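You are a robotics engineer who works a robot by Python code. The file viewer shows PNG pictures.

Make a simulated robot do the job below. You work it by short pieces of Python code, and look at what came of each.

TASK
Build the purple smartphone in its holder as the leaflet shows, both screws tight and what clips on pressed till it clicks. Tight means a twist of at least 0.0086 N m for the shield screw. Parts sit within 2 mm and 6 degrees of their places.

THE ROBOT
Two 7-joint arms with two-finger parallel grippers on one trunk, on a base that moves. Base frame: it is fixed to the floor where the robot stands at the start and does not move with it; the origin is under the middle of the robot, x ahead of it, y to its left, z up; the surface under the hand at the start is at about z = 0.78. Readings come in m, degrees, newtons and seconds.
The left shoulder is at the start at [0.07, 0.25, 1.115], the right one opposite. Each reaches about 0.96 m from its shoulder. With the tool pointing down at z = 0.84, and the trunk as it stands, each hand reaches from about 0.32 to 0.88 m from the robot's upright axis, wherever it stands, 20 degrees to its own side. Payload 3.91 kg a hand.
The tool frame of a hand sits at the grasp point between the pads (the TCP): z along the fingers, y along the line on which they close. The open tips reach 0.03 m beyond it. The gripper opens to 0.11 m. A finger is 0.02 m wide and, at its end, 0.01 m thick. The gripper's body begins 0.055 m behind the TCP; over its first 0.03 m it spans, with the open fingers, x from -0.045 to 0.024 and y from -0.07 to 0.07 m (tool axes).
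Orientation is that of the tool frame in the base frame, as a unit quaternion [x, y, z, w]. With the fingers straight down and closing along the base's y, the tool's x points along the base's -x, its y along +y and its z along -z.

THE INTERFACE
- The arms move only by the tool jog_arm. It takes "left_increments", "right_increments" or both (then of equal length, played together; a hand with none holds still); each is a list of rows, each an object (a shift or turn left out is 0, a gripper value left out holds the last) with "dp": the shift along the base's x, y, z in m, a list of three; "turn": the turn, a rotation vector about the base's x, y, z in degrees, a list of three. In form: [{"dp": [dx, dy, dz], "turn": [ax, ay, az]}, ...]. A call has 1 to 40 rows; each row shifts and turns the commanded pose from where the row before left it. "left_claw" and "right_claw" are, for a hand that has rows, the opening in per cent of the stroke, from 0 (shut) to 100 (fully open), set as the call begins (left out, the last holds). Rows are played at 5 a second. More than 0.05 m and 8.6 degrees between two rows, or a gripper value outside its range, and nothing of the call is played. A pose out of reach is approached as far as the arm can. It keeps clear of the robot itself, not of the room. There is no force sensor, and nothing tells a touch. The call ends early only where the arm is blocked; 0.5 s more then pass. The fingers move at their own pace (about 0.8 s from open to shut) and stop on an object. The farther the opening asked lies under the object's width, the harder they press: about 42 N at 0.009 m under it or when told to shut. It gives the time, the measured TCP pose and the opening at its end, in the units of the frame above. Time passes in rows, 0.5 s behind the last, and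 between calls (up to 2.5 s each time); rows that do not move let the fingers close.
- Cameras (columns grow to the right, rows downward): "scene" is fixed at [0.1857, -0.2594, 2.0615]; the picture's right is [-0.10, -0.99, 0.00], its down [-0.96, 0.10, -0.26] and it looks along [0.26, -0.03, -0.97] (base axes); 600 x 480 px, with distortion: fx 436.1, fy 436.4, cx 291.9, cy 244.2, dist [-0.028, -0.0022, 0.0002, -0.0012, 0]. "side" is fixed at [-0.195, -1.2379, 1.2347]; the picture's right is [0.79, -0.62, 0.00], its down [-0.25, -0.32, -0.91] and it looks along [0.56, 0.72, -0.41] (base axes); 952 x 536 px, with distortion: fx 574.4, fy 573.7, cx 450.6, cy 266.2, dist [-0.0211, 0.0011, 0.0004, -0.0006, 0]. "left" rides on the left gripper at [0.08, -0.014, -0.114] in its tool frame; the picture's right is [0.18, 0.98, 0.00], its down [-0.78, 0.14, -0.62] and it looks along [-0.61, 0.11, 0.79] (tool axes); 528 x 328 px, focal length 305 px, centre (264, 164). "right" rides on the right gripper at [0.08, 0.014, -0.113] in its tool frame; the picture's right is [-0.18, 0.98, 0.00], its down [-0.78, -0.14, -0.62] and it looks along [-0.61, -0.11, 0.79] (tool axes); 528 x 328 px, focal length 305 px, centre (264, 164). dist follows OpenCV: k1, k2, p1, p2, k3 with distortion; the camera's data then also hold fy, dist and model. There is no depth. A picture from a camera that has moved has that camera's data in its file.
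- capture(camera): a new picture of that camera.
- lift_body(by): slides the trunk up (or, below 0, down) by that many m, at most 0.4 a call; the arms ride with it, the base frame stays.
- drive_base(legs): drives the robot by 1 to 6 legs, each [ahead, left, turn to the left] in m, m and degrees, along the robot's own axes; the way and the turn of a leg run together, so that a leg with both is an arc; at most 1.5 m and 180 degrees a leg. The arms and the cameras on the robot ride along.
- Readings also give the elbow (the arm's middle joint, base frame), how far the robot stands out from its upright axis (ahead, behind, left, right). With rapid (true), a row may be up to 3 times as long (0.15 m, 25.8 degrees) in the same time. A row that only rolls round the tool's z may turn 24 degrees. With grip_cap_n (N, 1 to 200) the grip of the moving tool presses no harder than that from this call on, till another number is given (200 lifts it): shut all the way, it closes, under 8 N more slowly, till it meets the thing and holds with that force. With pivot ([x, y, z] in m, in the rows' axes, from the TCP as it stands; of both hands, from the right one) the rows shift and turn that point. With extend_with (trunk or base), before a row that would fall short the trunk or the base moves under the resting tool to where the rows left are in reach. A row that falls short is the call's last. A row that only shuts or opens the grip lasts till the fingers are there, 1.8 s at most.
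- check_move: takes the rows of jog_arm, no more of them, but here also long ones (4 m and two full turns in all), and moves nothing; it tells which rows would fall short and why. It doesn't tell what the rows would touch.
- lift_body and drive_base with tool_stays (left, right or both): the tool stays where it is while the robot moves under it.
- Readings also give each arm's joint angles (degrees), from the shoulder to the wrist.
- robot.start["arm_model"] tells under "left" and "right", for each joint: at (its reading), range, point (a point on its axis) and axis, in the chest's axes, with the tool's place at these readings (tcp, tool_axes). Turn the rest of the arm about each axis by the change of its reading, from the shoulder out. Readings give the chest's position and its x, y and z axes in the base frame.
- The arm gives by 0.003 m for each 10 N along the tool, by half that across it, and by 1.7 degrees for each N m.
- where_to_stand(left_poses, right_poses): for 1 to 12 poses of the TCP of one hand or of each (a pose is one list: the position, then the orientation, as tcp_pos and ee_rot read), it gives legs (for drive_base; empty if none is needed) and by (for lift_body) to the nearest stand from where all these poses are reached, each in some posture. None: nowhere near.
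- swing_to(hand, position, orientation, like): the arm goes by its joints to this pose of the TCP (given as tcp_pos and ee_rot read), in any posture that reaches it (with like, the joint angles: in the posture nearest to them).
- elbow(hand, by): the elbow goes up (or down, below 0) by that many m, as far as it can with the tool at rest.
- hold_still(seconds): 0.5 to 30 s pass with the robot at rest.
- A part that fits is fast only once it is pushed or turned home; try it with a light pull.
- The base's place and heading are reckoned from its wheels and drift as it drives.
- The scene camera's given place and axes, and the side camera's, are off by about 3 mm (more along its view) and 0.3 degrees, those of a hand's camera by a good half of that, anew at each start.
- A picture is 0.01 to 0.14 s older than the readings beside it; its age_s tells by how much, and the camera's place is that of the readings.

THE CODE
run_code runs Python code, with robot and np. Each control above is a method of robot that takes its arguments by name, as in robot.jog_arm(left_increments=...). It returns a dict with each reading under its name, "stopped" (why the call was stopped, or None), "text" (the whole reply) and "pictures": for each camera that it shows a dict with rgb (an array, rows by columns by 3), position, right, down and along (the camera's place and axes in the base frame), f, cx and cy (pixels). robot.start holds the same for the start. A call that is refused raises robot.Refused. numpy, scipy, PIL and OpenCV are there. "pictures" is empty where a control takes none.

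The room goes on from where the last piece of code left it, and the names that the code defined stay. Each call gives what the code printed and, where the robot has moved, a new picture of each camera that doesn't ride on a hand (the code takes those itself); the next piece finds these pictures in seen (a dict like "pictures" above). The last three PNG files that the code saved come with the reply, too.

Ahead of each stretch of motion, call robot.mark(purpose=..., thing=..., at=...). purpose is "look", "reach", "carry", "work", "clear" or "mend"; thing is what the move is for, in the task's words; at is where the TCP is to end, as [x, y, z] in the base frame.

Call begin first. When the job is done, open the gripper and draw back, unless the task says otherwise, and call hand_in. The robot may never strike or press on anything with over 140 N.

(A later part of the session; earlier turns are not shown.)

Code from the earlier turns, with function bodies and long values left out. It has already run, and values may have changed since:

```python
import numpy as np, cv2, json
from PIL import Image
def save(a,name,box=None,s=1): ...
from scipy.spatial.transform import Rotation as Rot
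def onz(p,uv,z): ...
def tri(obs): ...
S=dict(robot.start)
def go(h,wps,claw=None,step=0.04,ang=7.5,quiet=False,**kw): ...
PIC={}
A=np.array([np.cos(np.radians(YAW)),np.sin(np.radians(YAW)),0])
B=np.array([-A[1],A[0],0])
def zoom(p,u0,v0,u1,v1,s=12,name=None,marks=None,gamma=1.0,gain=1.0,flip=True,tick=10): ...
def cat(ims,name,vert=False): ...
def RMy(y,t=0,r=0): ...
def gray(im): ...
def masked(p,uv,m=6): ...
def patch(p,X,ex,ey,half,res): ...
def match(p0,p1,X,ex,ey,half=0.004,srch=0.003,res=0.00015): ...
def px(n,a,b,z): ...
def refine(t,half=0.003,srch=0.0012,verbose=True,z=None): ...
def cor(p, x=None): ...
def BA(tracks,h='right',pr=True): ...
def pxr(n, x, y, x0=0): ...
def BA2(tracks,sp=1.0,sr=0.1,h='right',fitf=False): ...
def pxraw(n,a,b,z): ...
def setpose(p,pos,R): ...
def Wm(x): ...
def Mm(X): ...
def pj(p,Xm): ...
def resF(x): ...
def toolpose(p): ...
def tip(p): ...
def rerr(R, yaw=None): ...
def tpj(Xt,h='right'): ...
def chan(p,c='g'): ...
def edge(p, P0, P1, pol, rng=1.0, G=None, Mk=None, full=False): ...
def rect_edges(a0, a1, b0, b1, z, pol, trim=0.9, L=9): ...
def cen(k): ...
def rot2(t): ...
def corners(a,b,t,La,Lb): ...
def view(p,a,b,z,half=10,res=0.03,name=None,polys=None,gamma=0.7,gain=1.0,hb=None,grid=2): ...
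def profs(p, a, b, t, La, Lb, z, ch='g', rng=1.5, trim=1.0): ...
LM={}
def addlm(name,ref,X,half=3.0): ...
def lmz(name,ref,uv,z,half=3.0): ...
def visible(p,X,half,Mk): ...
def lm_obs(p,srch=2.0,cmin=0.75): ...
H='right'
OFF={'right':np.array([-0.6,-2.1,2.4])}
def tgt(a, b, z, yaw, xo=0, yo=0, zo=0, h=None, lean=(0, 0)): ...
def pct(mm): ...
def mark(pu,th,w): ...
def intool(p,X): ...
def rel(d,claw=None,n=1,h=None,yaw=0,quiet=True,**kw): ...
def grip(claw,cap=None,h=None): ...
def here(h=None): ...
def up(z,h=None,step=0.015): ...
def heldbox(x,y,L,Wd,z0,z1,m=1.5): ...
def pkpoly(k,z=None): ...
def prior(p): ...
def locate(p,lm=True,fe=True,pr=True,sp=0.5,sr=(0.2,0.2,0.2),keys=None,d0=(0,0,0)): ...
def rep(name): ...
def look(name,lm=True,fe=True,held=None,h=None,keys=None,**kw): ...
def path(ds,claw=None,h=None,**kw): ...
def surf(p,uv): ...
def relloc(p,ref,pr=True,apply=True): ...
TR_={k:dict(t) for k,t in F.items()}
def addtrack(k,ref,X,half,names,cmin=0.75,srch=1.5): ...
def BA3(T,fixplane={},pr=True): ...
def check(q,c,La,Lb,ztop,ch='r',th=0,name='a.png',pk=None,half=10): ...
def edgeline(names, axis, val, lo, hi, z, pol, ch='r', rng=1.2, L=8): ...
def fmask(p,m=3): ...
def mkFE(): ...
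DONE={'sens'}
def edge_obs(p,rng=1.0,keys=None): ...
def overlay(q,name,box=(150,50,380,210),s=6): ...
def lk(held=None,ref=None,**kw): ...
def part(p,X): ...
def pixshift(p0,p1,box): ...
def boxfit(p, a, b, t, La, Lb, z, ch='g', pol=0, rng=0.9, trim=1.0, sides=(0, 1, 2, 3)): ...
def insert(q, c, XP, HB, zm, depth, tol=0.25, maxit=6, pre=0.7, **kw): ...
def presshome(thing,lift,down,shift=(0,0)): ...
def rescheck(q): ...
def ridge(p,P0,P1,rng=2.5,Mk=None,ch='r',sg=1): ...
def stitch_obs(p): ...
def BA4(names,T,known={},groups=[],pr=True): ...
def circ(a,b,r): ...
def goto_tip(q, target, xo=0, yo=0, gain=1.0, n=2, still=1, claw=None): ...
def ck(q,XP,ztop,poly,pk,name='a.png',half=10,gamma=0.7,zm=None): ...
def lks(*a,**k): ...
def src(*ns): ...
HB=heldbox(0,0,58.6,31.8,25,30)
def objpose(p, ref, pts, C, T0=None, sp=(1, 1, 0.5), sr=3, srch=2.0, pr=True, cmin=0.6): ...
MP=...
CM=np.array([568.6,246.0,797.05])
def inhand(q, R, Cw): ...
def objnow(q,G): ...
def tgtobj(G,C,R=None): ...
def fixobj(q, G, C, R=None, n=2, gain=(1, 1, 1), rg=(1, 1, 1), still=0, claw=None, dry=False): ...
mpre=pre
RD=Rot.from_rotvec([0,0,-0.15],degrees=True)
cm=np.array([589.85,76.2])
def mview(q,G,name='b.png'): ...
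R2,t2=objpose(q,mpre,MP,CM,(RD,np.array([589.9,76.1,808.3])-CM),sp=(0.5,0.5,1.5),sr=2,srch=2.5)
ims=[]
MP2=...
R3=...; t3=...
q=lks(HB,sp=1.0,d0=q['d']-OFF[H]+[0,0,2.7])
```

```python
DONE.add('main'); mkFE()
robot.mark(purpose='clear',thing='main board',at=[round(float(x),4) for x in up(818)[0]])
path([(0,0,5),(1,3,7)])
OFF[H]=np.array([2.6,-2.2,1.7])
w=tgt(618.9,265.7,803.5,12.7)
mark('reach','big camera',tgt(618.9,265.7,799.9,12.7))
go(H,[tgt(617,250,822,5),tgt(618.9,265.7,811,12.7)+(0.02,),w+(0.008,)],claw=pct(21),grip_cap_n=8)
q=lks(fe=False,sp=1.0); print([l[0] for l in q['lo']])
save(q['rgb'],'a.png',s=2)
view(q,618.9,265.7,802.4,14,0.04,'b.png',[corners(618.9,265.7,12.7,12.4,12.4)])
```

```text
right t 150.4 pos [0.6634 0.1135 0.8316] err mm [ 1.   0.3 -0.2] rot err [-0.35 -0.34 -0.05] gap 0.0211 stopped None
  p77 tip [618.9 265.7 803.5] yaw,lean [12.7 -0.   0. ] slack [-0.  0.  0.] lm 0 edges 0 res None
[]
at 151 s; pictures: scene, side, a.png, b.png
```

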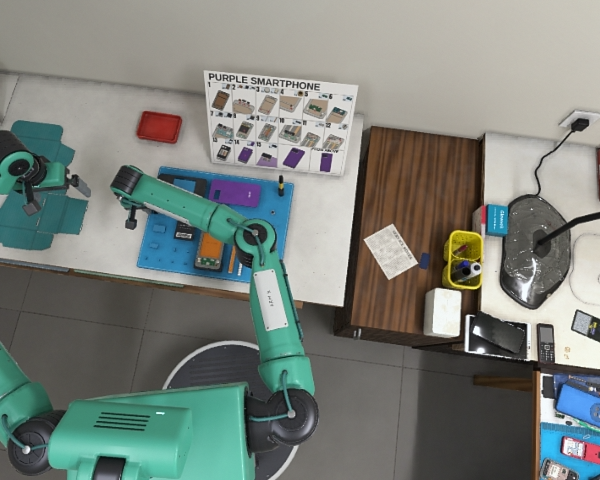

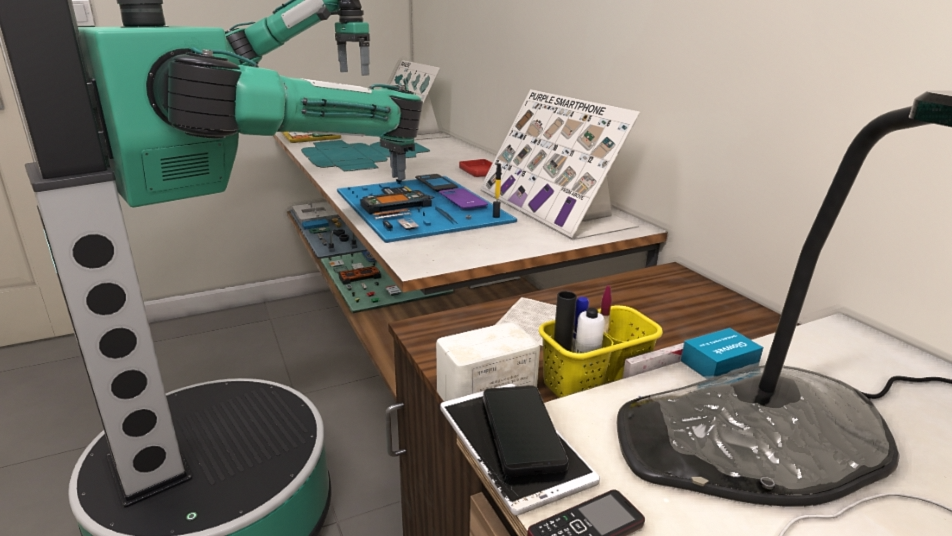

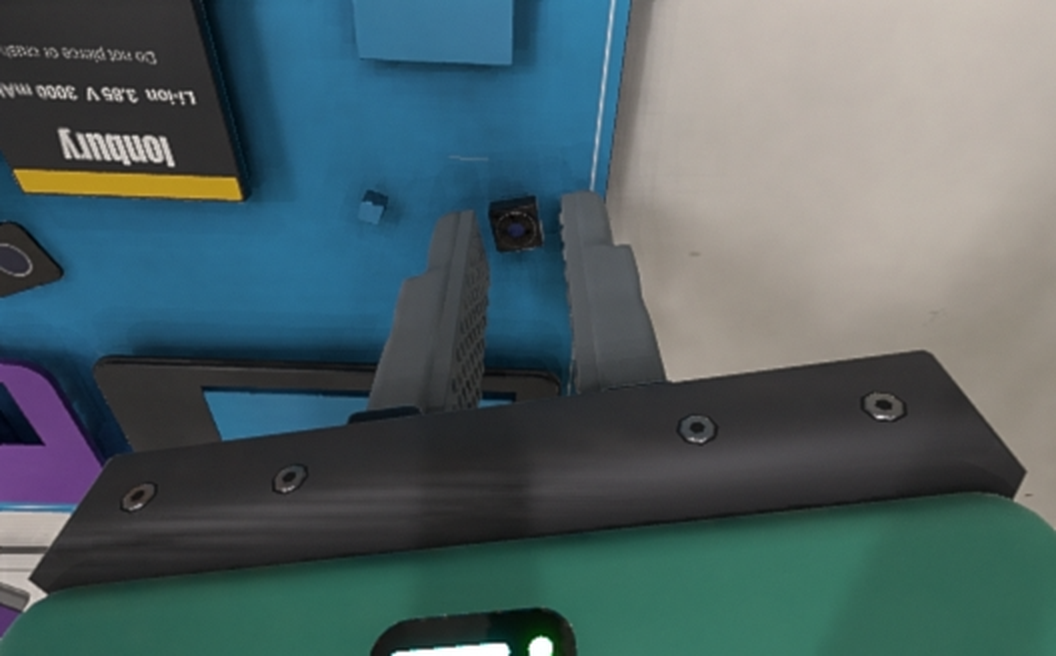

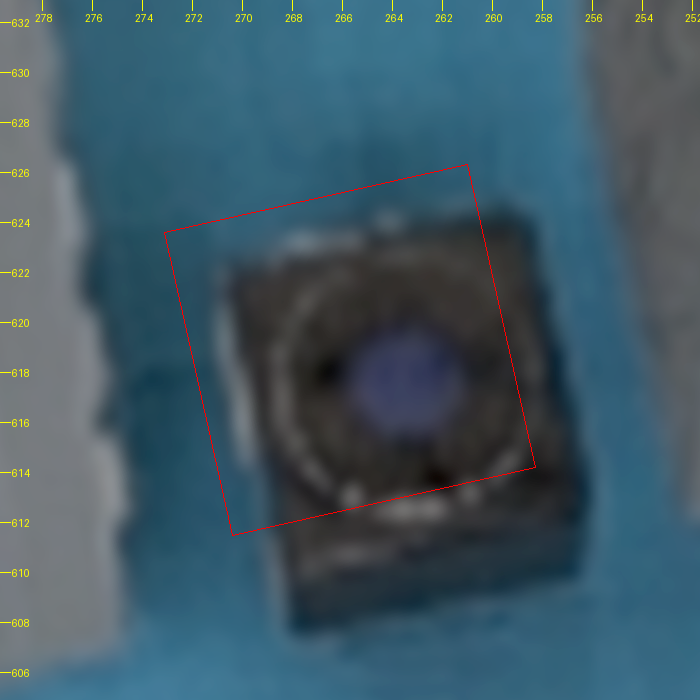

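```python
locate(q,fe=False,sp=1.0,d0=(1.0,2.0,-0.5)); print(tip(q),rerr(toolpose(q)[1]))
for k in ['bcam','bli','bion','ion','mah','lens1']:
    X,ref,hf=LM[k]; addtrack(k,ref,X,hf,['p77'],cmin=0.55,srch=2)
print()
Xs,st_=BA4(['N1','N2','p53','p54','p67','N3','s12','p11','p77','M2','s9'],TR_)
view(q,*Xs['bcam'],14,0.04,'b.png',[corners(Xs['bcam'][0],Xs['bcam'][1],12.7,12.4,12.4)])
```

```text
located: shift [ 1.05  2.16 -0.2 ] rot [-0.04 -0.01 -0.01] sd [0.38 0.45 0.73] lm ['ion', 'bli', 'bion'] edges 0 med res 0.29
[619.946  267.8643 803.2975] [12.692   0.0106 -0.0419]
bcam ['p67', 'p53', 'p54', 'p77']; bli ['N3', 's12', 'p11', 'p53', 'p77']; bion ['N3', 's12', 'p11', 'p77']; ion ['M2', 's3', 's9', 's12', 'p77']; mah ['M2', 's3', 's9', 's12']; lens1 ['M2', 'S0', 's3', 's9', 's12']; 
N1 [ 0.04  0.95 -0.93 -0.55 -0.02 -0.11] 20 tip [497.04 205.95 827.07]
N2 [ 0.5  -1.48 -0.14 -0.09  0.37  0.69] 12 tip [474.   267.52 809.86]
p53 [-0.93  1.1  -0.29 -0.12 -0.08  0.19] 11 tip [509.17 250.7  805.71]
p54 [-0.28 -0.74 -0.34 -0.23  0.01  0.16] 12 tip [509.92 248.76 795.56]
p67 [ 0.22  0.29 -0.4  -0.08 -0.27  0.1 ] 21 tip [568.72 246.34 797.6 ]
N3 [ 0.63  0.12 -0.72 -0.28  0.07 -0.23] 11 tip [513.93 182.29 810.28]
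s12 [ 0.74  0.29 -0.08 -0.22 -0.07 -0.05] 3 tip [603.34  91.35 821.32]
p11 [-0.03  0.26  3.3  -0.1   0.24 -0.07] 2 tip [608.41  75.75 810.56]
p77 [ 1.09  2.15  0.    0.03 -0.07 -0.04] 2 tip [619.99 267.85 803.5 ]
M2 [-2.59  0.11  1.03  0.23  0.11  0.1 ] 0 tip [615.01  47.91 822.73]
s9 [-0.2   0.36 -0.16 -0.2  -0.06 -0.04] 3 tip [607.    91.02 814.94]
stitch {'L': np.float64(286.25), 'N': np.float64(448.39)} cost 138.5 790
bossR [599.83  51.95 812.9 ] 0.1 3 | sh2 [516.81 -53.4  806.51] 0.1 2 | scr2 [554.12 -58.13 790.  ] 0.2 3 | scr3 [569.98 -22.21 789.72] 0.1 2 | lens2 [646.74 100.3  790.83] 0.1 3 | lens1 [641.56 115.11 790.91] 0.1 3 | ion [600.64 165.5  800.26] 0.1 4 | mah [587.21 151.31 800.38] 0.1 3 | c1 [606.37  46.25 810.56] 0.2 3 | c2 [609.49  57.04 813.  ] 0.2 2 | c3 [616.92  65.19 811.3 ] 0.0 2 | c4 [616.72  68.73 812.03] 0.0 2 | c6 [610.53  65.24 814.74] 0.2 2 | cusb [504.53 249.3  798.09] 0.3 3 | cc1 [518.14 259.13 798.2 ] 0.3 3 | cc2 [515.53 237.38 798.33] 0.1 2 | cres [507.27 263.4  797.43] 0.2 3 | mhole [559.17 269.99 797.26] 0.3 6 | mc1 [556.87 256.37 797.88] 0.1 7 | ms1 [576.19 265.01 798.75] 0.1 5 | ms2 [577.04 248.99 798.66] 0.1 6 | mres [563.36 255.86 797.41] 0.2 7 | mcan [571.26 233.31 799.71] 0.6 6 | post1 [473.64 226.68 796.3 ] 0.5 3 | spk2 [467.73 179.7  788.81] 0.1 2 | scr4 [450.44 122.62 788.95] 0.3 2 | bbar [556.38 184.26 800.29] 0.0 3 | bion [600.64 165.53 800.23] 0.1 4 | bli [587.21 185.04 800.26] 0.1 5 | cs1 [512.51 257.24 797.02] 0.1 3 | cs2 [517.94 248.63 797.07] 0.2 3 | cs3 [511.76 246.51 796.98] 0.3 3 | cs4 [511.28 237.98 796.98] 0.1 3 | cs5 [505.54 256.93 796.78] 0.1 3 | mb1 [577.76 263.58 796.95] 0.2 5 | mb2 [573.45 265.51 797.07] 0.1 5 | mb3 [576.49 250.3  797.05] 0.1 4 | mb4 [559.99 262.82 797.09] 0.1 5 | mb5 [556.07 243.92 796.96] 0.1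 5 | mb6 [582.76 232.77 797.47] 0.2 4 | bcam [618.93 265.68 802.32] 0.1 4 |
at 151 s; pictures: b.png
```

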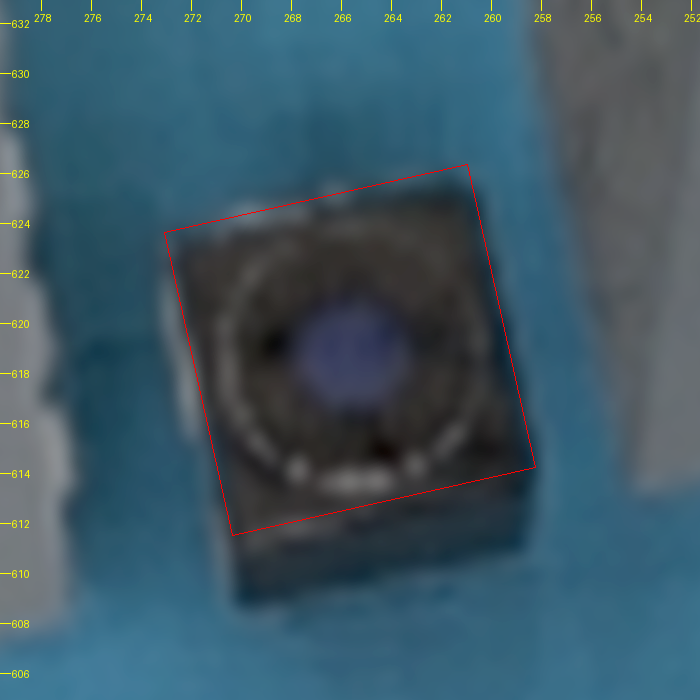

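```python
LM['bcam']=(Xs['bcam'],'p77',5); addlm('btxt','p77',(575,178,800.25),5); addlm('bpost','p77',(565,258,796.1),0.1); LM.pop('bpost')
OFF[H]=q['d'].copy()
goto_tip(q,[618.9,265.7,800.0],n=2,still=0,claw=pct(17))
q=lks(fe=False,sp=0.6); pre=q; print([l[0] for l in q['lo']])
e=np.array([618.9,265.7,800.0])-tip(q); print(e)
if np.abs(e[:2]).max()<0.8 and abs(e[2])<0.45:
    grip(0,8); LM.pop('bcam')
    q=lks(fe=False,sp=0.5,d0=q['d']-OFF[H])
cat([view(p,618.9,265.7,802.3,14,0.05,polys=[corners(618.9,265.7,12.7,12.4,12.4)]) for p in(pre,q)],'b.png')
```

```text
p78 tip [619.32 265.4  800.13] yaw,lean [12.74 -0.02 -0.02] slack [ 0.42 -0.3   0.13] lm 4 edges 0 res 0.11
['ion', 'bli', 'bion', 'btxt']
[-0.4185  0.3032 -0.1327]
 gap 0.0125 t 152.8
  p79 tip [619.5  265.37 800.14] yaw,lean [12.71 -0.   -0.01] slack [ 0.6  -0.33  0.14] lm 4 edges 0 res 0.11
at 153 s; pictures: scene, side, b.png
```

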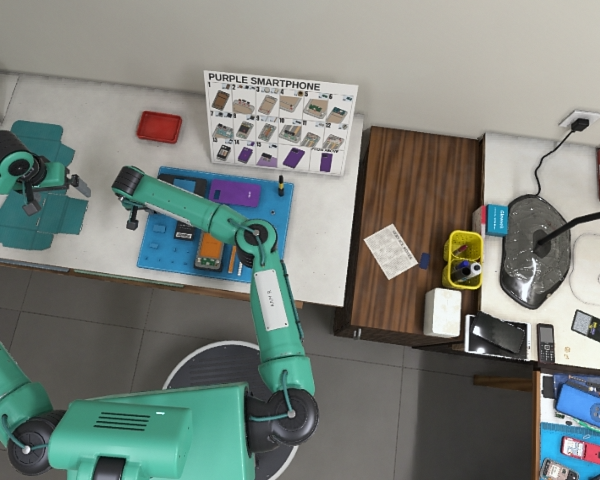

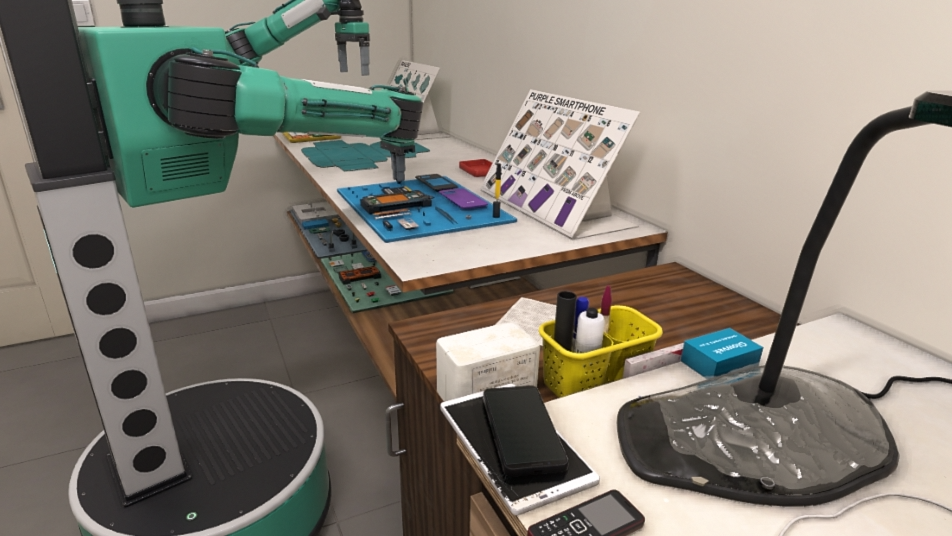

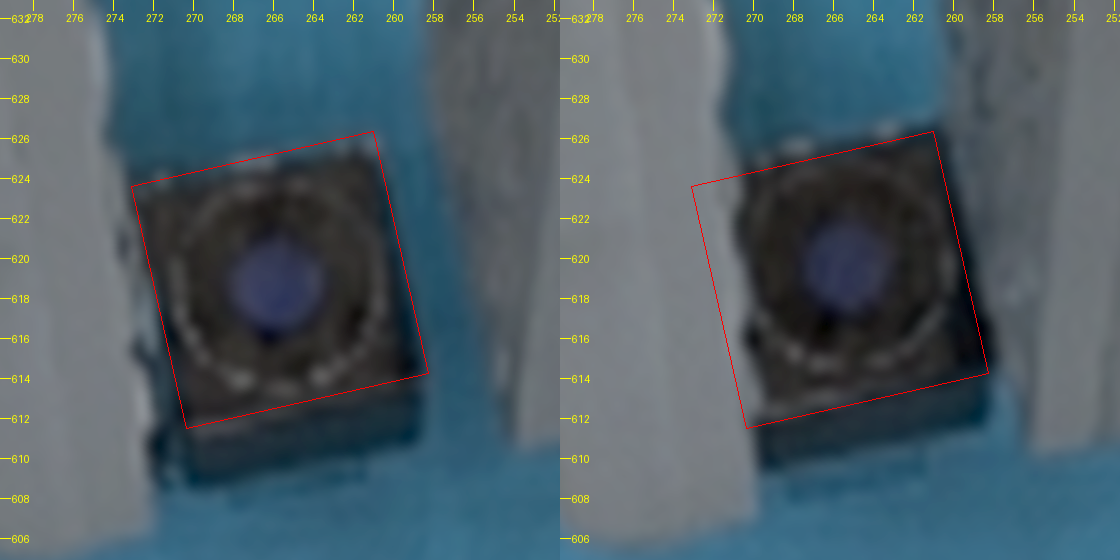

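```python
Y,cc=match(pre,q,Wm(np.array([618.9,265.7,802.3])),-B,-A,0.003,0.002,0.00005); Y=Mm(Y); print(Y,cc)
uvL=pj(q,Y); XL=intool(q,Mm(onz(q,uvL,0.8029))); print(XL)
HB=heldbox(XL[0],XL[1],12.5,12.5,26.5,34)
sb=np.array([589.8+7.23,76.2+19.7])
OFF[H]=np.array([3.3,-2.2,2.0])
mark('carry','big camera',tgt(*sb,811.4,0,XL[0],XL[1]))
go(H,[up(808,step=0.008),tgt(615,235,823,10),tgt(sb[0]+1,sb[1]+14,825,0,XL[0],XL[1]),tgt(*sb,817.5,0,XL[0],XL[1])+(0.009,)])
q=lks(HB,sp=1.0); rescheck(q)
print(part(q,XL))
R2,t2=objpose(q,mpre,MP,CM,(RD,np.array([589.8,76.2,808.0])-CM),sp=(0.5,0.5,1.0),sr=0.5,srch=2)
overlay(q,'a.png',(130,20,400,190),4)
t=part(q,XL)
cat([view(q,*t,14,0.05,polys=[corners(t[0],t[1],0,12.5,12.5)]),view(q,*sb,809.6,14,0.05,polys=[corners(*sb,0,13.4,13.4)])],'b.png')
```

```text
[619.9024 265.1443 802.3   ] 0.8889197
[-0.0042 -0.2391 27.2444]
right t 155.4 pos [ 0.6026 -0.0473  0.8453] err mm [ 2.6 -1.2 -0.2] rot err [-0.23  0.03  0.25] gap 0.0124 stopped None
  p80 tip [597.07  96.79 816.81] yaw,lean [ 0.08 -0.16 -0.05] slack [ 0.04  0.65 -0.69] lm 10 edges 46 res 0.5
{('bat', (1, 0)): (-0.01, 12), ('bat', (0, -1)): (-0.02, 8), ('bat', (0, 1)): (0.21, 5), ('rim', (1, 0)): (0.12, 1), ('rim', (0, -1)): (0.01, 13), ('rim', (0, 1)): (-0.08, 7)}
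[597.0784  96.5525 819.5669]
 obj n 8 centre [589.53  76.27 808.42] rot(a,b,z) [-0.16  0.21 -0.14] sd [0.19 0.12 0.43 0.44 0.53 0.21] res 0.79
at 156 s; pictures: scene, side, a.png, b.png
```

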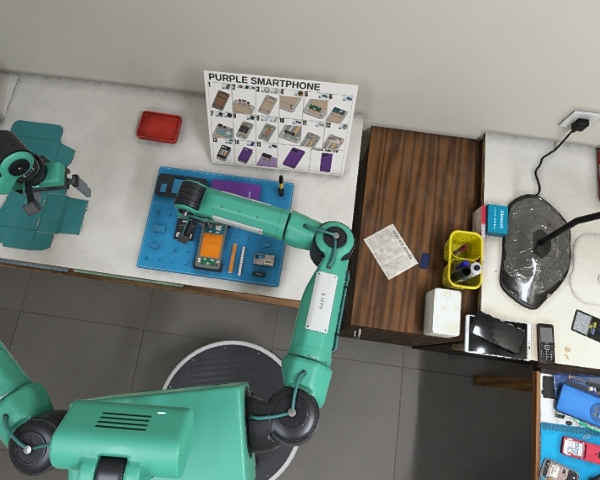

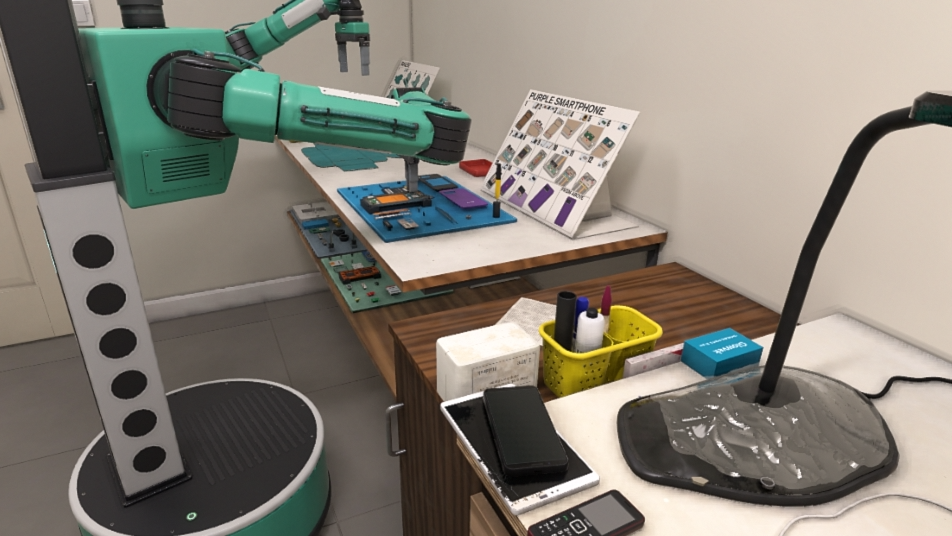

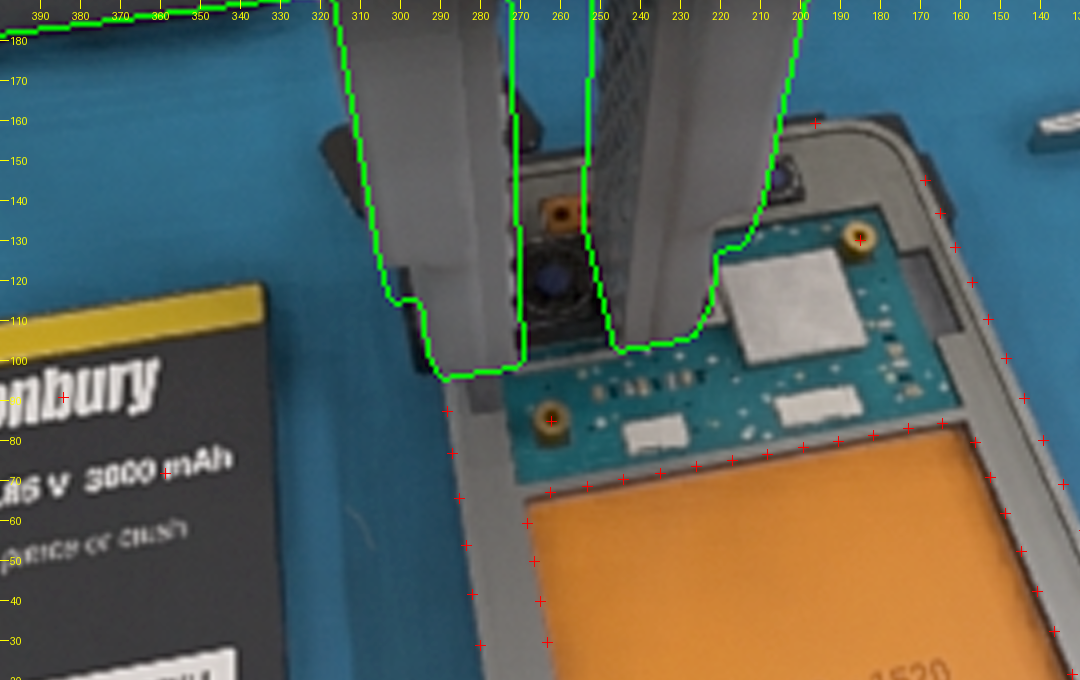

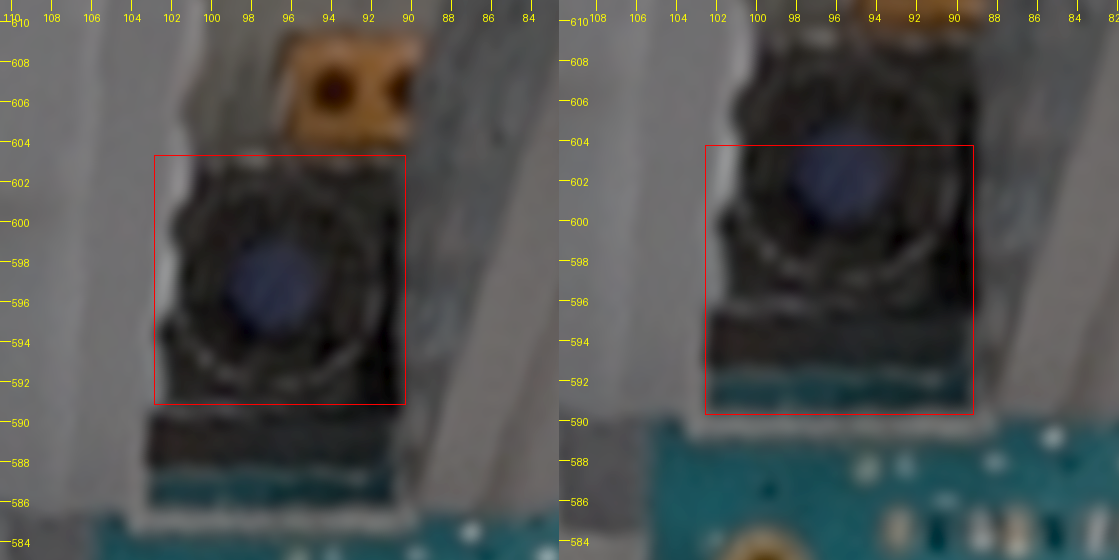

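```python
XL=intool(q,[596.78,96.75,819.57]); print(XL)
TB={}
sv=TR_; 
for k,X,hf in [('bk1',(581.0,93.1,808.1),1.6),('bk2',(578,89,809.2),2.5),('bk3',(590,102.4,809.7),1.6)]:
    addtrack(k,'p80',X,hf,['p75','p76'],cmin=0.5)
    t=TR_.pop(k)
    if len(t)>1: print(k,Mm(tri([(PIC[n],uv) for n,uv in t.items()])[0]).round(2))
OFF[H]=q['d'].copy()
d=np.r_[sb-part(q,XL)[:2],813.6-tip(q)[2]]; print(d)
path([(d[0],d[1],d[2]*0.6),(0,0,d[2]*0.4)])
q=lks(HB,sp=0.6); t=part(q,XL); print(t)
cat([view(q,*t,14,0.05,polys=[corners(t[0],t[1],0,12.5,12.5)]),view(q,*sb,809.7,14,0.05,polys=[corners(*sb,0,13.4,13.4)])],'b.png')
```

```text
[ 0.2939 -0.0411 27.242 ]
bk1 ['p80']; bk2 ['p80']; bk3 ['p80', 'p75', 'p76']; bk3 [589.86 102.35 810.11]
[ 0.25   -0.85   -3.2112]
  p81 tip [597.92  96.38 814.3 ] yaw,lean [ 0.05 -0.22 -0.1 ] slack [0.6  0.44 0.7 ] lm 10 edges 46 res 0.35
[597.6342  96.3429 817.0566]
at 157 s; pictures: scene, side, b.png
```

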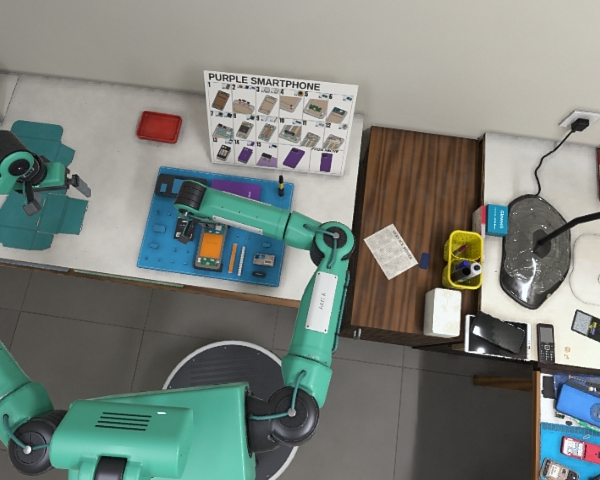

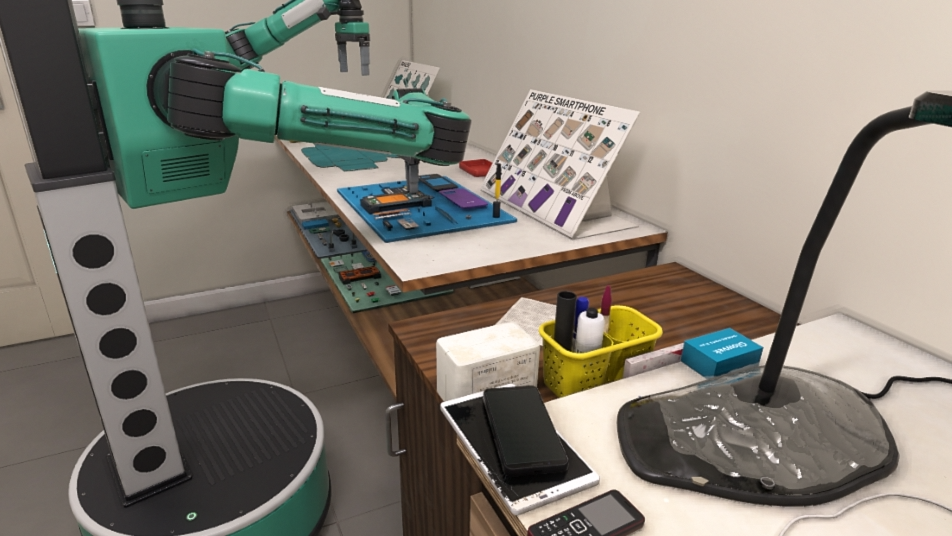

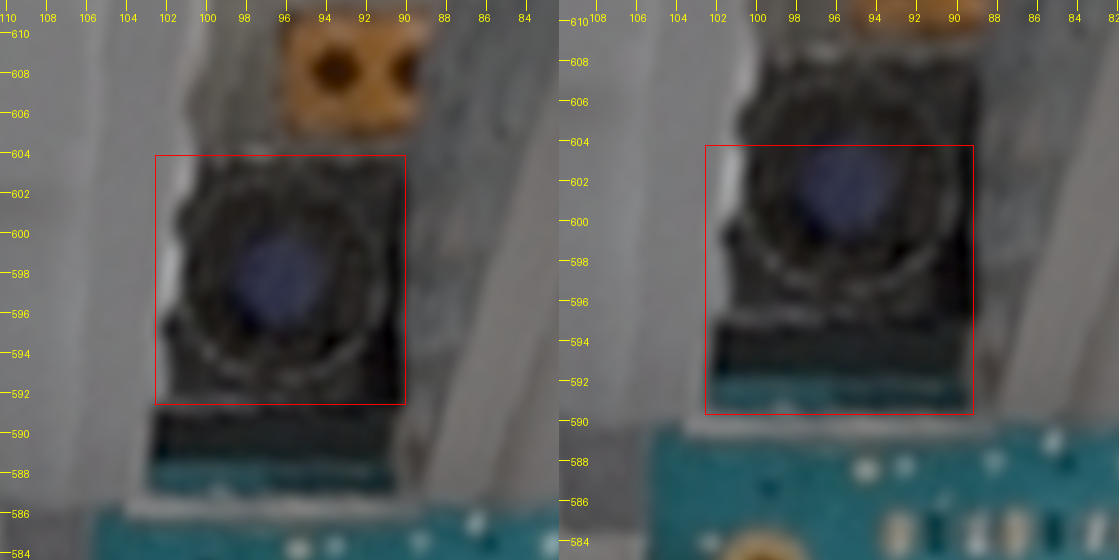

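```python
sb=np.array([596.95,95.9])
XP=XL+np.array([0,0,6.0])
q=insert(q,sb,XP,HB,810.0,1.2,tol=0.25,maxit=3,pre=0.3)
t=part(q,XL); print(t)
cat([view(q,*t,14,0.05,polys=[corners(t[0],t[1],0,12.5,12.5)]),view(q,*sb,810,14,0.05,polys=[corners(*sb,0,13.4,13.4)])],'b.png')
```

```text
err [-0.66 -0.43] bottom 1.06 cmd 0.36
  p82 tip [597.85  96.23 813.87] yaw,lean [ 0.09 -0.14 -0.07] slack [1.2  0.72 0.83] lm 9 edges 46 res 0.46
   err [-0.6  -0.28] bottom 0.63 cmd -0.2
  p83 tip [596.6   95.63 812.77] yaw,lean [ 0.1  -0.14 -0.09] slack [ 0.55  0.41 -0.15] lm 9 edges 46 res 0.47
   err [0.65 0.31] bottom -0.47 cmd -0.33
  p84 tip [597.56  96.29 812.21] yaw,lean [ 0.07 -0.09 -0.14] slack [0.79 0.72 0.47] lm 8 edges 46 res 0.45
   not in yet [-0.31 -0.34] -1.03
[597.267   96.2574 814.9667]
at 159 s; pictures: scene, side, b.png
```

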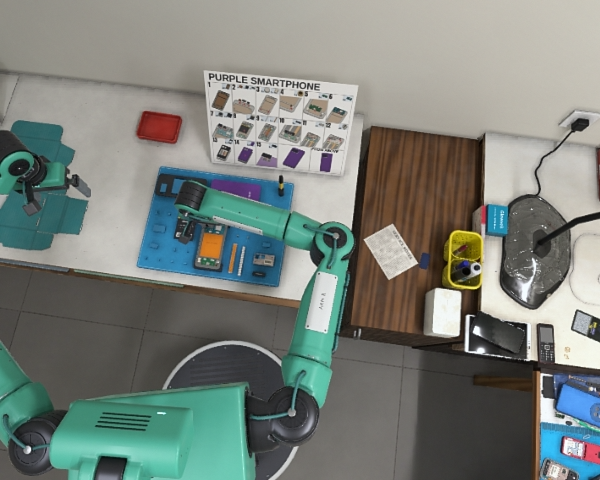

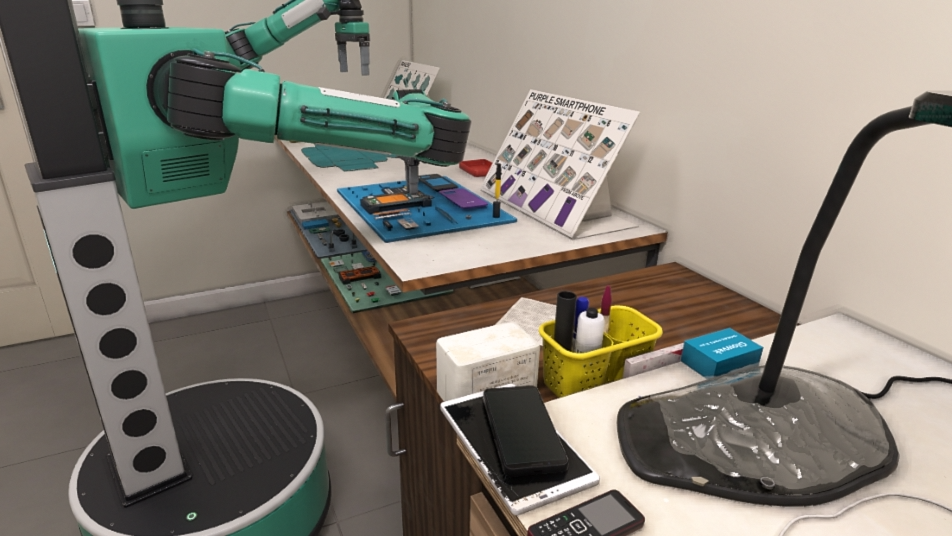

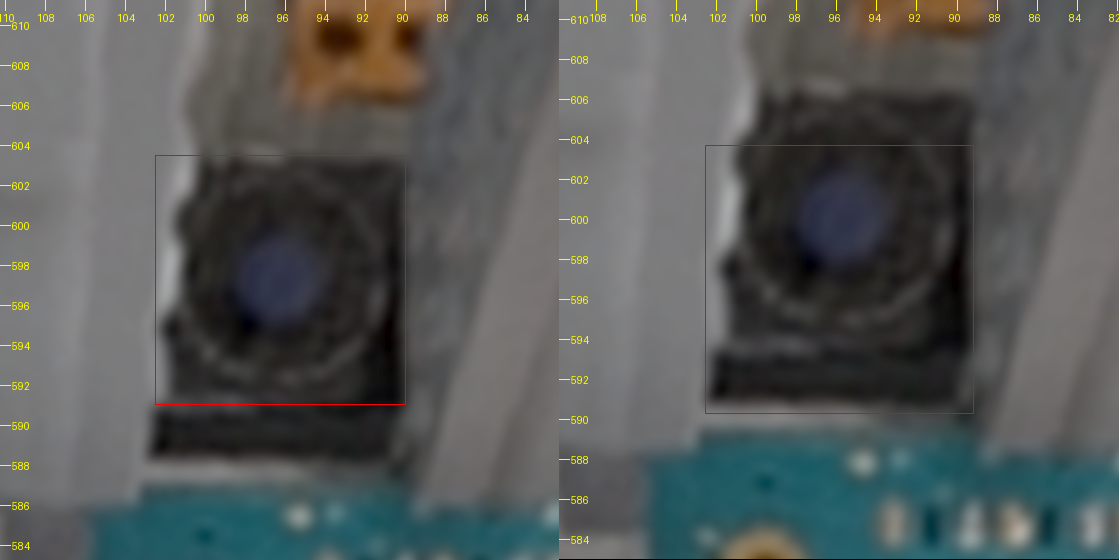

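```python
path([(-0.3,-0.3,-0.7)])
grip(pct(16.5))
q=lks(HB,sp=0.6,d0=q['d']-OFF[H]); qb=q
Y,cc=match(PIC['p84'],q,Wm(np.array([597.27,96.26,814.97])),-B,-A,0.003,0.002,0.00005) 
cat([view(q,*sb,814.2,14,0.05,polys=[corners(*sb,0,12.5,12.5)]),view(q,*sb,810,14,0.05,polys=[corners(*sb,0,13.4,13.4)])],'b.png')
print(Mm(Y) if Y is not None else None,cc)
ims=[view(PIC[n],668.3,-87.7,794.6,10,0.05) for n in('M1','M2','M4')]; cat(ims,'a.png')
```

```text
gap 0.0163 t 159.7
  p85 tip [596.52  95.69 811.3 ] yaw,lean [ 0.11 -0.18 -0.11] slack [0.05 0.42 0.25] lm 9 edges 47 res 0.59
[596.0877  95.9463 814.97  ] 0.8041601
at 160 s; pictures: scene, side, b.png, a.png
```

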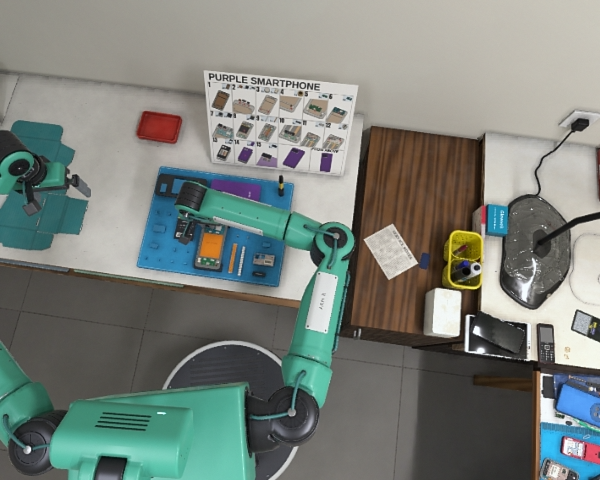

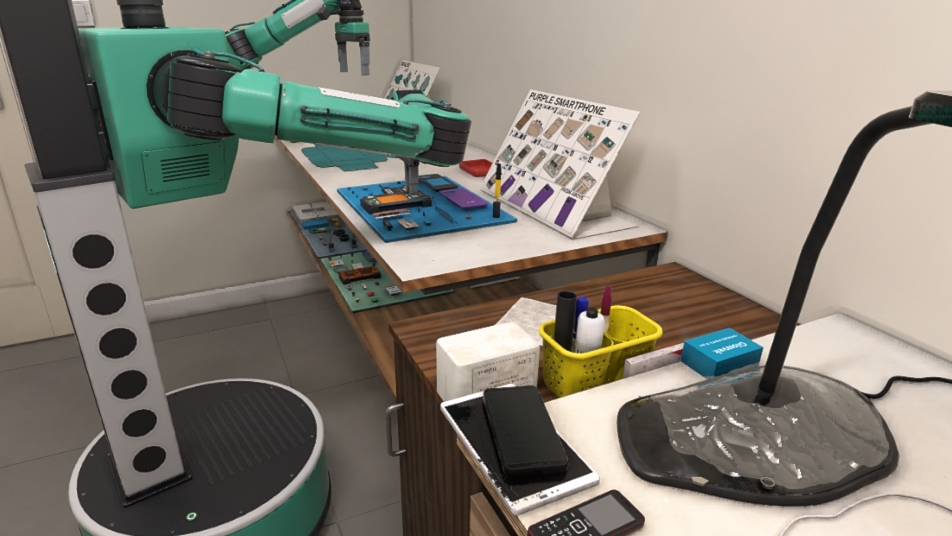

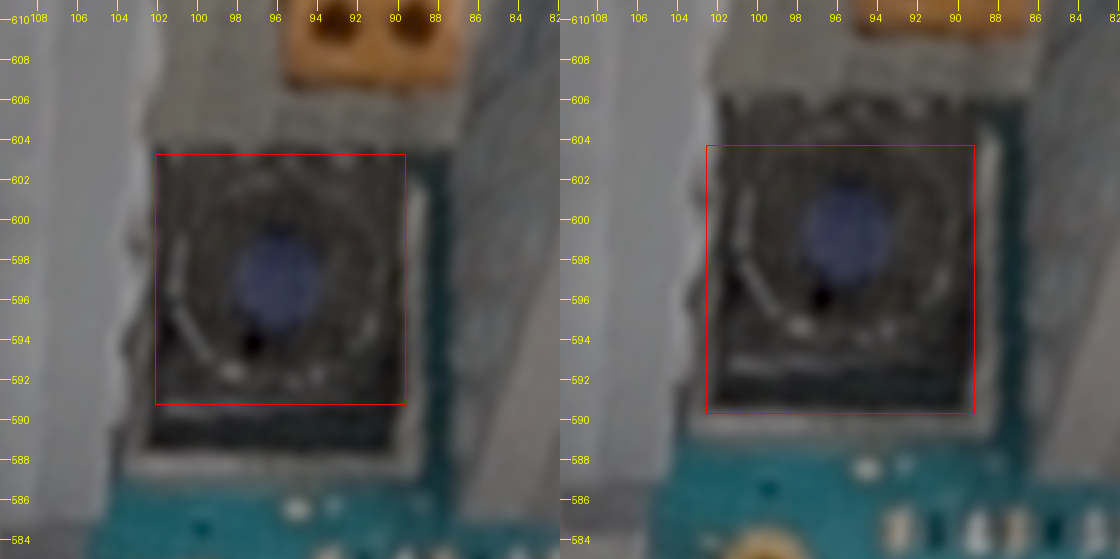

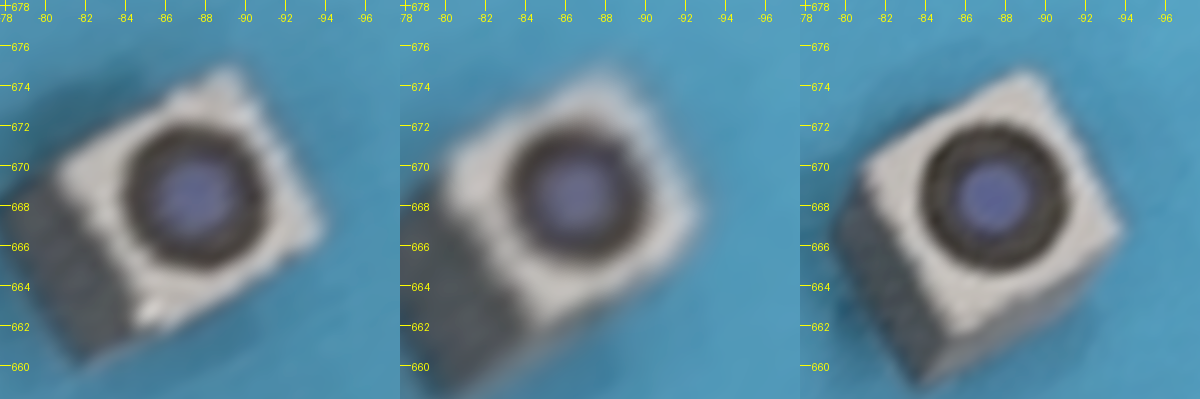

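```python
mark('work','big camera',tgt(*sb,814,0))
path([(0,0,4.3)])
path([(0.2,0.2,0),(0,0,0),(0,0,-1.5),(0,0,-1.5),(0,0,-1.6)],claw=0)
q=lks(HB,sp=1.0,d0=q['d']-OFF[H]+[0,0,2.7]); print(S['right_finger_gap'])
sd_=robot.capture(camera='side')['pictures']['side']; sc=robot.capture(camera='scene')['pictures']['scene']
cat([zoom(sd_,310,0,400,90,6,flip=False,gamma=0.7),zoom(sd_,360,70,520,230,5,flip=False,gamma=0.7)],'a.png')
cat([zoom(sc,0,130,110,240,6,flip=False,gamma=0.7),zoom(sc,160,160,300,270,6,flip=False,gamma=0.7)],'b.png')
print(robot.start['arm_model']['right'])
```

```text
p86 tip [597.02  95.84 814.49] yaw,lean [ 0.06 -0.24 -0.24] slack [0.35 0.37 3.75] lm 10 edges 52 res 0.49
0.0001
{'at': [81.2, 59.92, -55.25, 121.95, -78.98, 115.17, -116.89], 'range': [[-66.0, 170.0], [-23.0, 147.0], [-147.0, 147.0], [2.0, 144.0], [-164.0, 164.0], [-115.0, 115.0], [-172.0, 172.0]], 'point': [[0.0657, -0.174, 0.0006], [0.0657, -0.2496, 0.0007], [0.1252, -0.3535, -0.0083], [0.2797, -0.5875, -0.02], [0.3446, -0.5022, 0.0342], [0.4468, -0.2991, 0.1418], [0.4472, -0.2991, 0.0868]], 'axis': [[0.0, -1.0, 0.0003], [-0.1492, -0.0003, -0.9888], [0.4956, -0.8654, -0.0745], [-0.3652, -0.2854, 0.8861], [0.4064, 0.8075, 0.4275], [-0.8919, 0.4522, -0.0063], [0.0068, -0.0006, -1.0]], 'slides': [False, False, False, False, False, False, False], 'tcp': [0.4481, -0.2992, -0.0482], 'tool_axes': [[-1.0, 0.0, -0.0068], [0.0, 1.0, -0.0006], [0.0068, -0.0006, -1.0]]}
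at 163 s; pictures: scene, side, a.png, b.png
```

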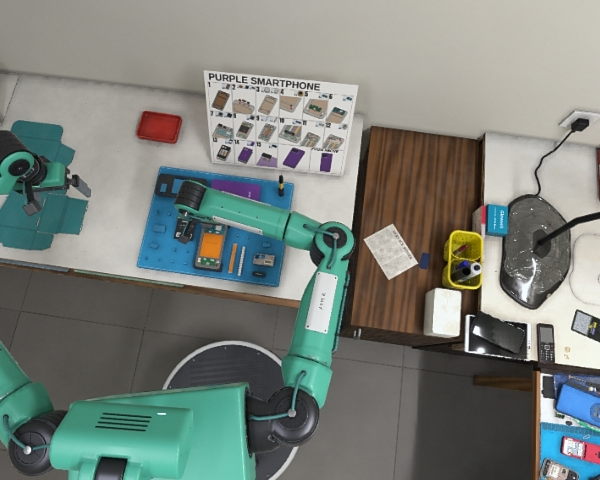

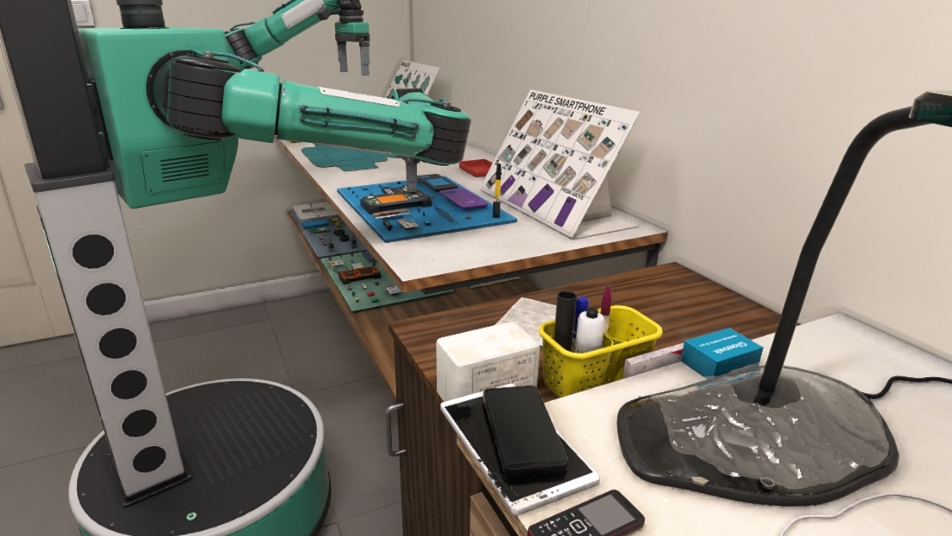

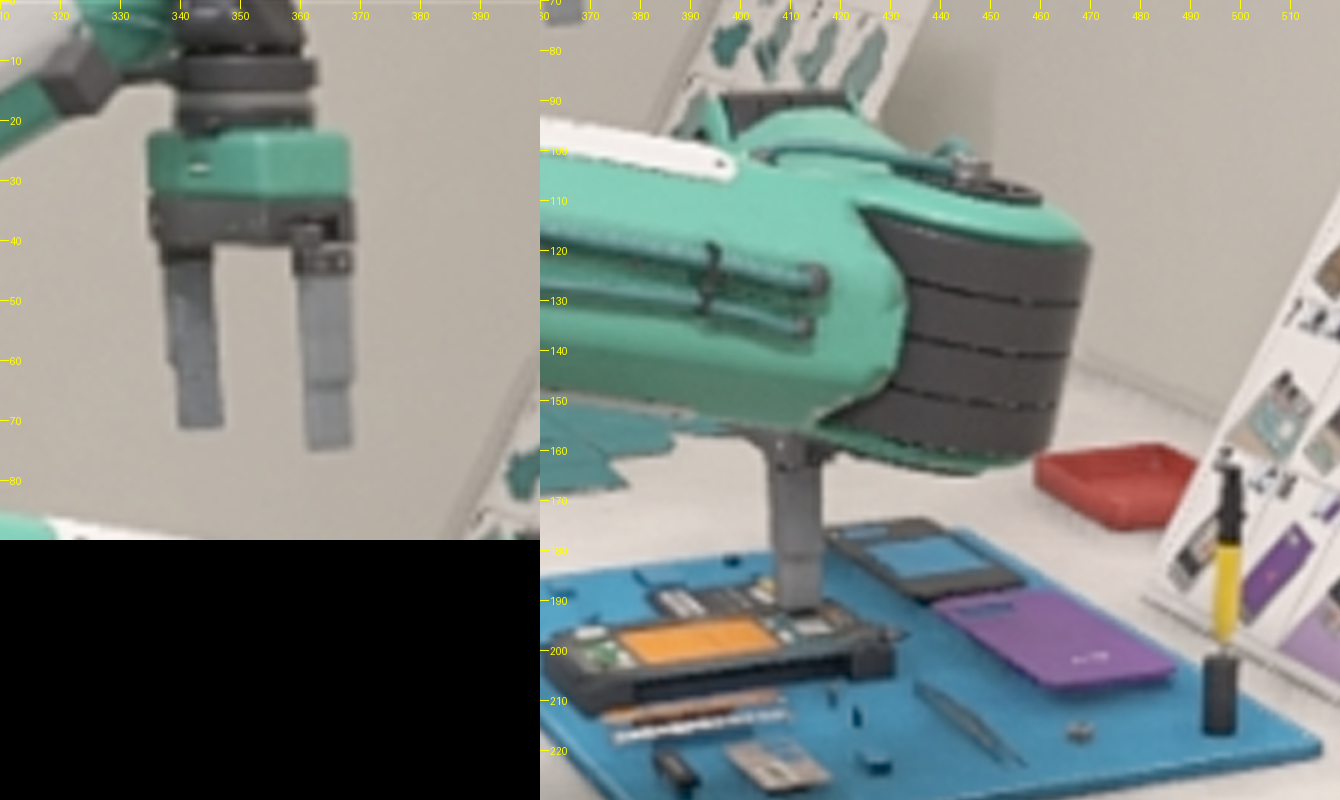

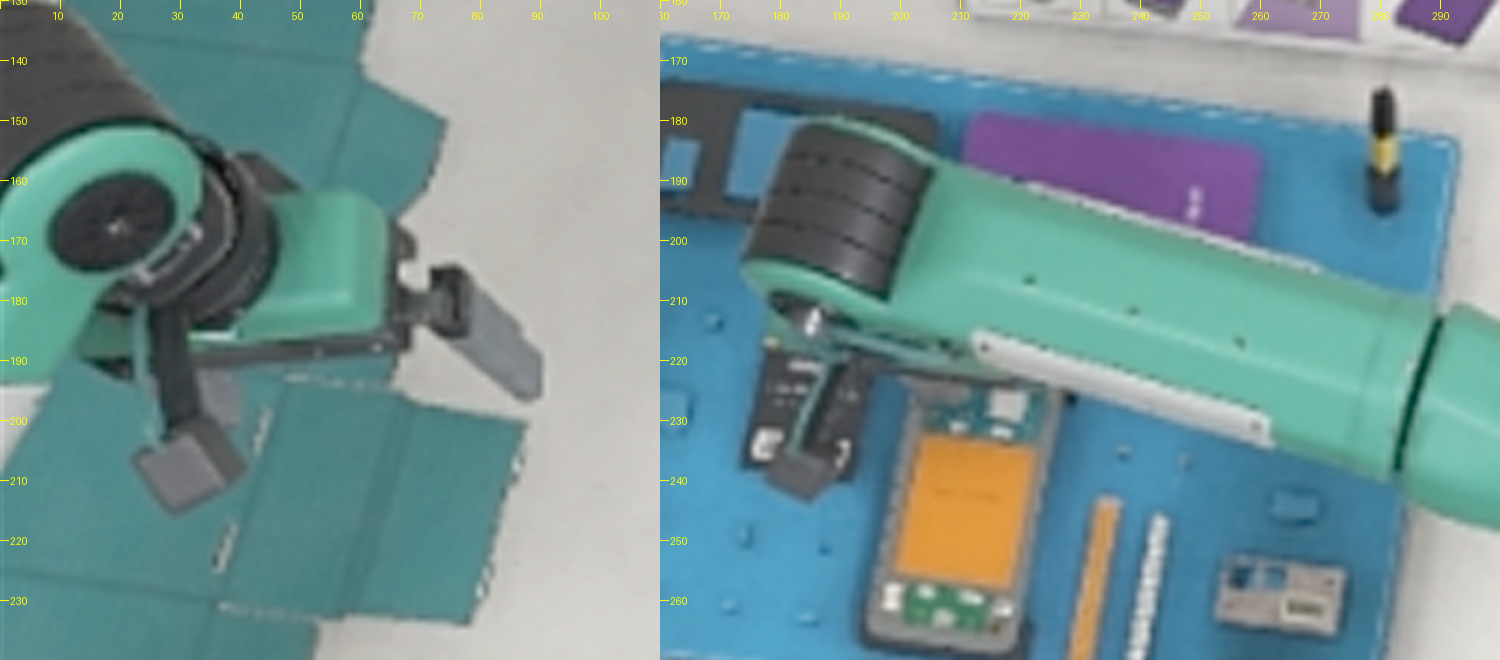

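```python
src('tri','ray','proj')
for nm,a,b in [('top',(280.5,175.5),(498.3,163.5)),('yellowtop',(280.4,183),(497.8,179)),('standtop',(280.4,189.5),(496.2,201.5)),('base',(280.4,193.5),(495.8,215.5))]:
    r=tri([(sc,a),(sd_,b)]); print(nm,Mm(r[0]).round(1),r[1])
for n,p in PIC.items():
    if 'cmd' in p and n[0]!='L':
        try:
            uv=pj(p,np.array([[736,-105,800],[736,-105,830],[736,-105,870],[736,-105,910]]))
            Mk=fmask(p,0); ok=[(0<u<527 and 0<v<327 and not Mk[int(v),int(u)]) for u,v in uv]
            if any(ok): print(n,ok,end='; ')
        except Exception as e: pass
```

```text
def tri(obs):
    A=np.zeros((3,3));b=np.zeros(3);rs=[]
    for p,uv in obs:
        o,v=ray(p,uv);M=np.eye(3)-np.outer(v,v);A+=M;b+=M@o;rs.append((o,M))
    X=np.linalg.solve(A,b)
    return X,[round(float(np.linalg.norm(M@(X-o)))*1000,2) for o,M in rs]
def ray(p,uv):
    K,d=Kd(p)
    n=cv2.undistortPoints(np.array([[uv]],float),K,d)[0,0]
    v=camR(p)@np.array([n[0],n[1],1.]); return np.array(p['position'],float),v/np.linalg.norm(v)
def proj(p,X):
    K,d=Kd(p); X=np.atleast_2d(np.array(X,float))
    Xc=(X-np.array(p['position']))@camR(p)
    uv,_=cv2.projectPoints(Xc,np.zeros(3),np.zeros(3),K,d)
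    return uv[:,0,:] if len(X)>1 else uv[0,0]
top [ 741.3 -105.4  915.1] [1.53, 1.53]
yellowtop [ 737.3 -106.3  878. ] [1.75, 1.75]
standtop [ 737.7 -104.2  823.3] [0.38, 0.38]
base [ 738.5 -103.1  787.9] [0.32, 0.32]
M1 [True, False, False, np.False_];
at 163 s; pictures: none, as the robot has not moved
```

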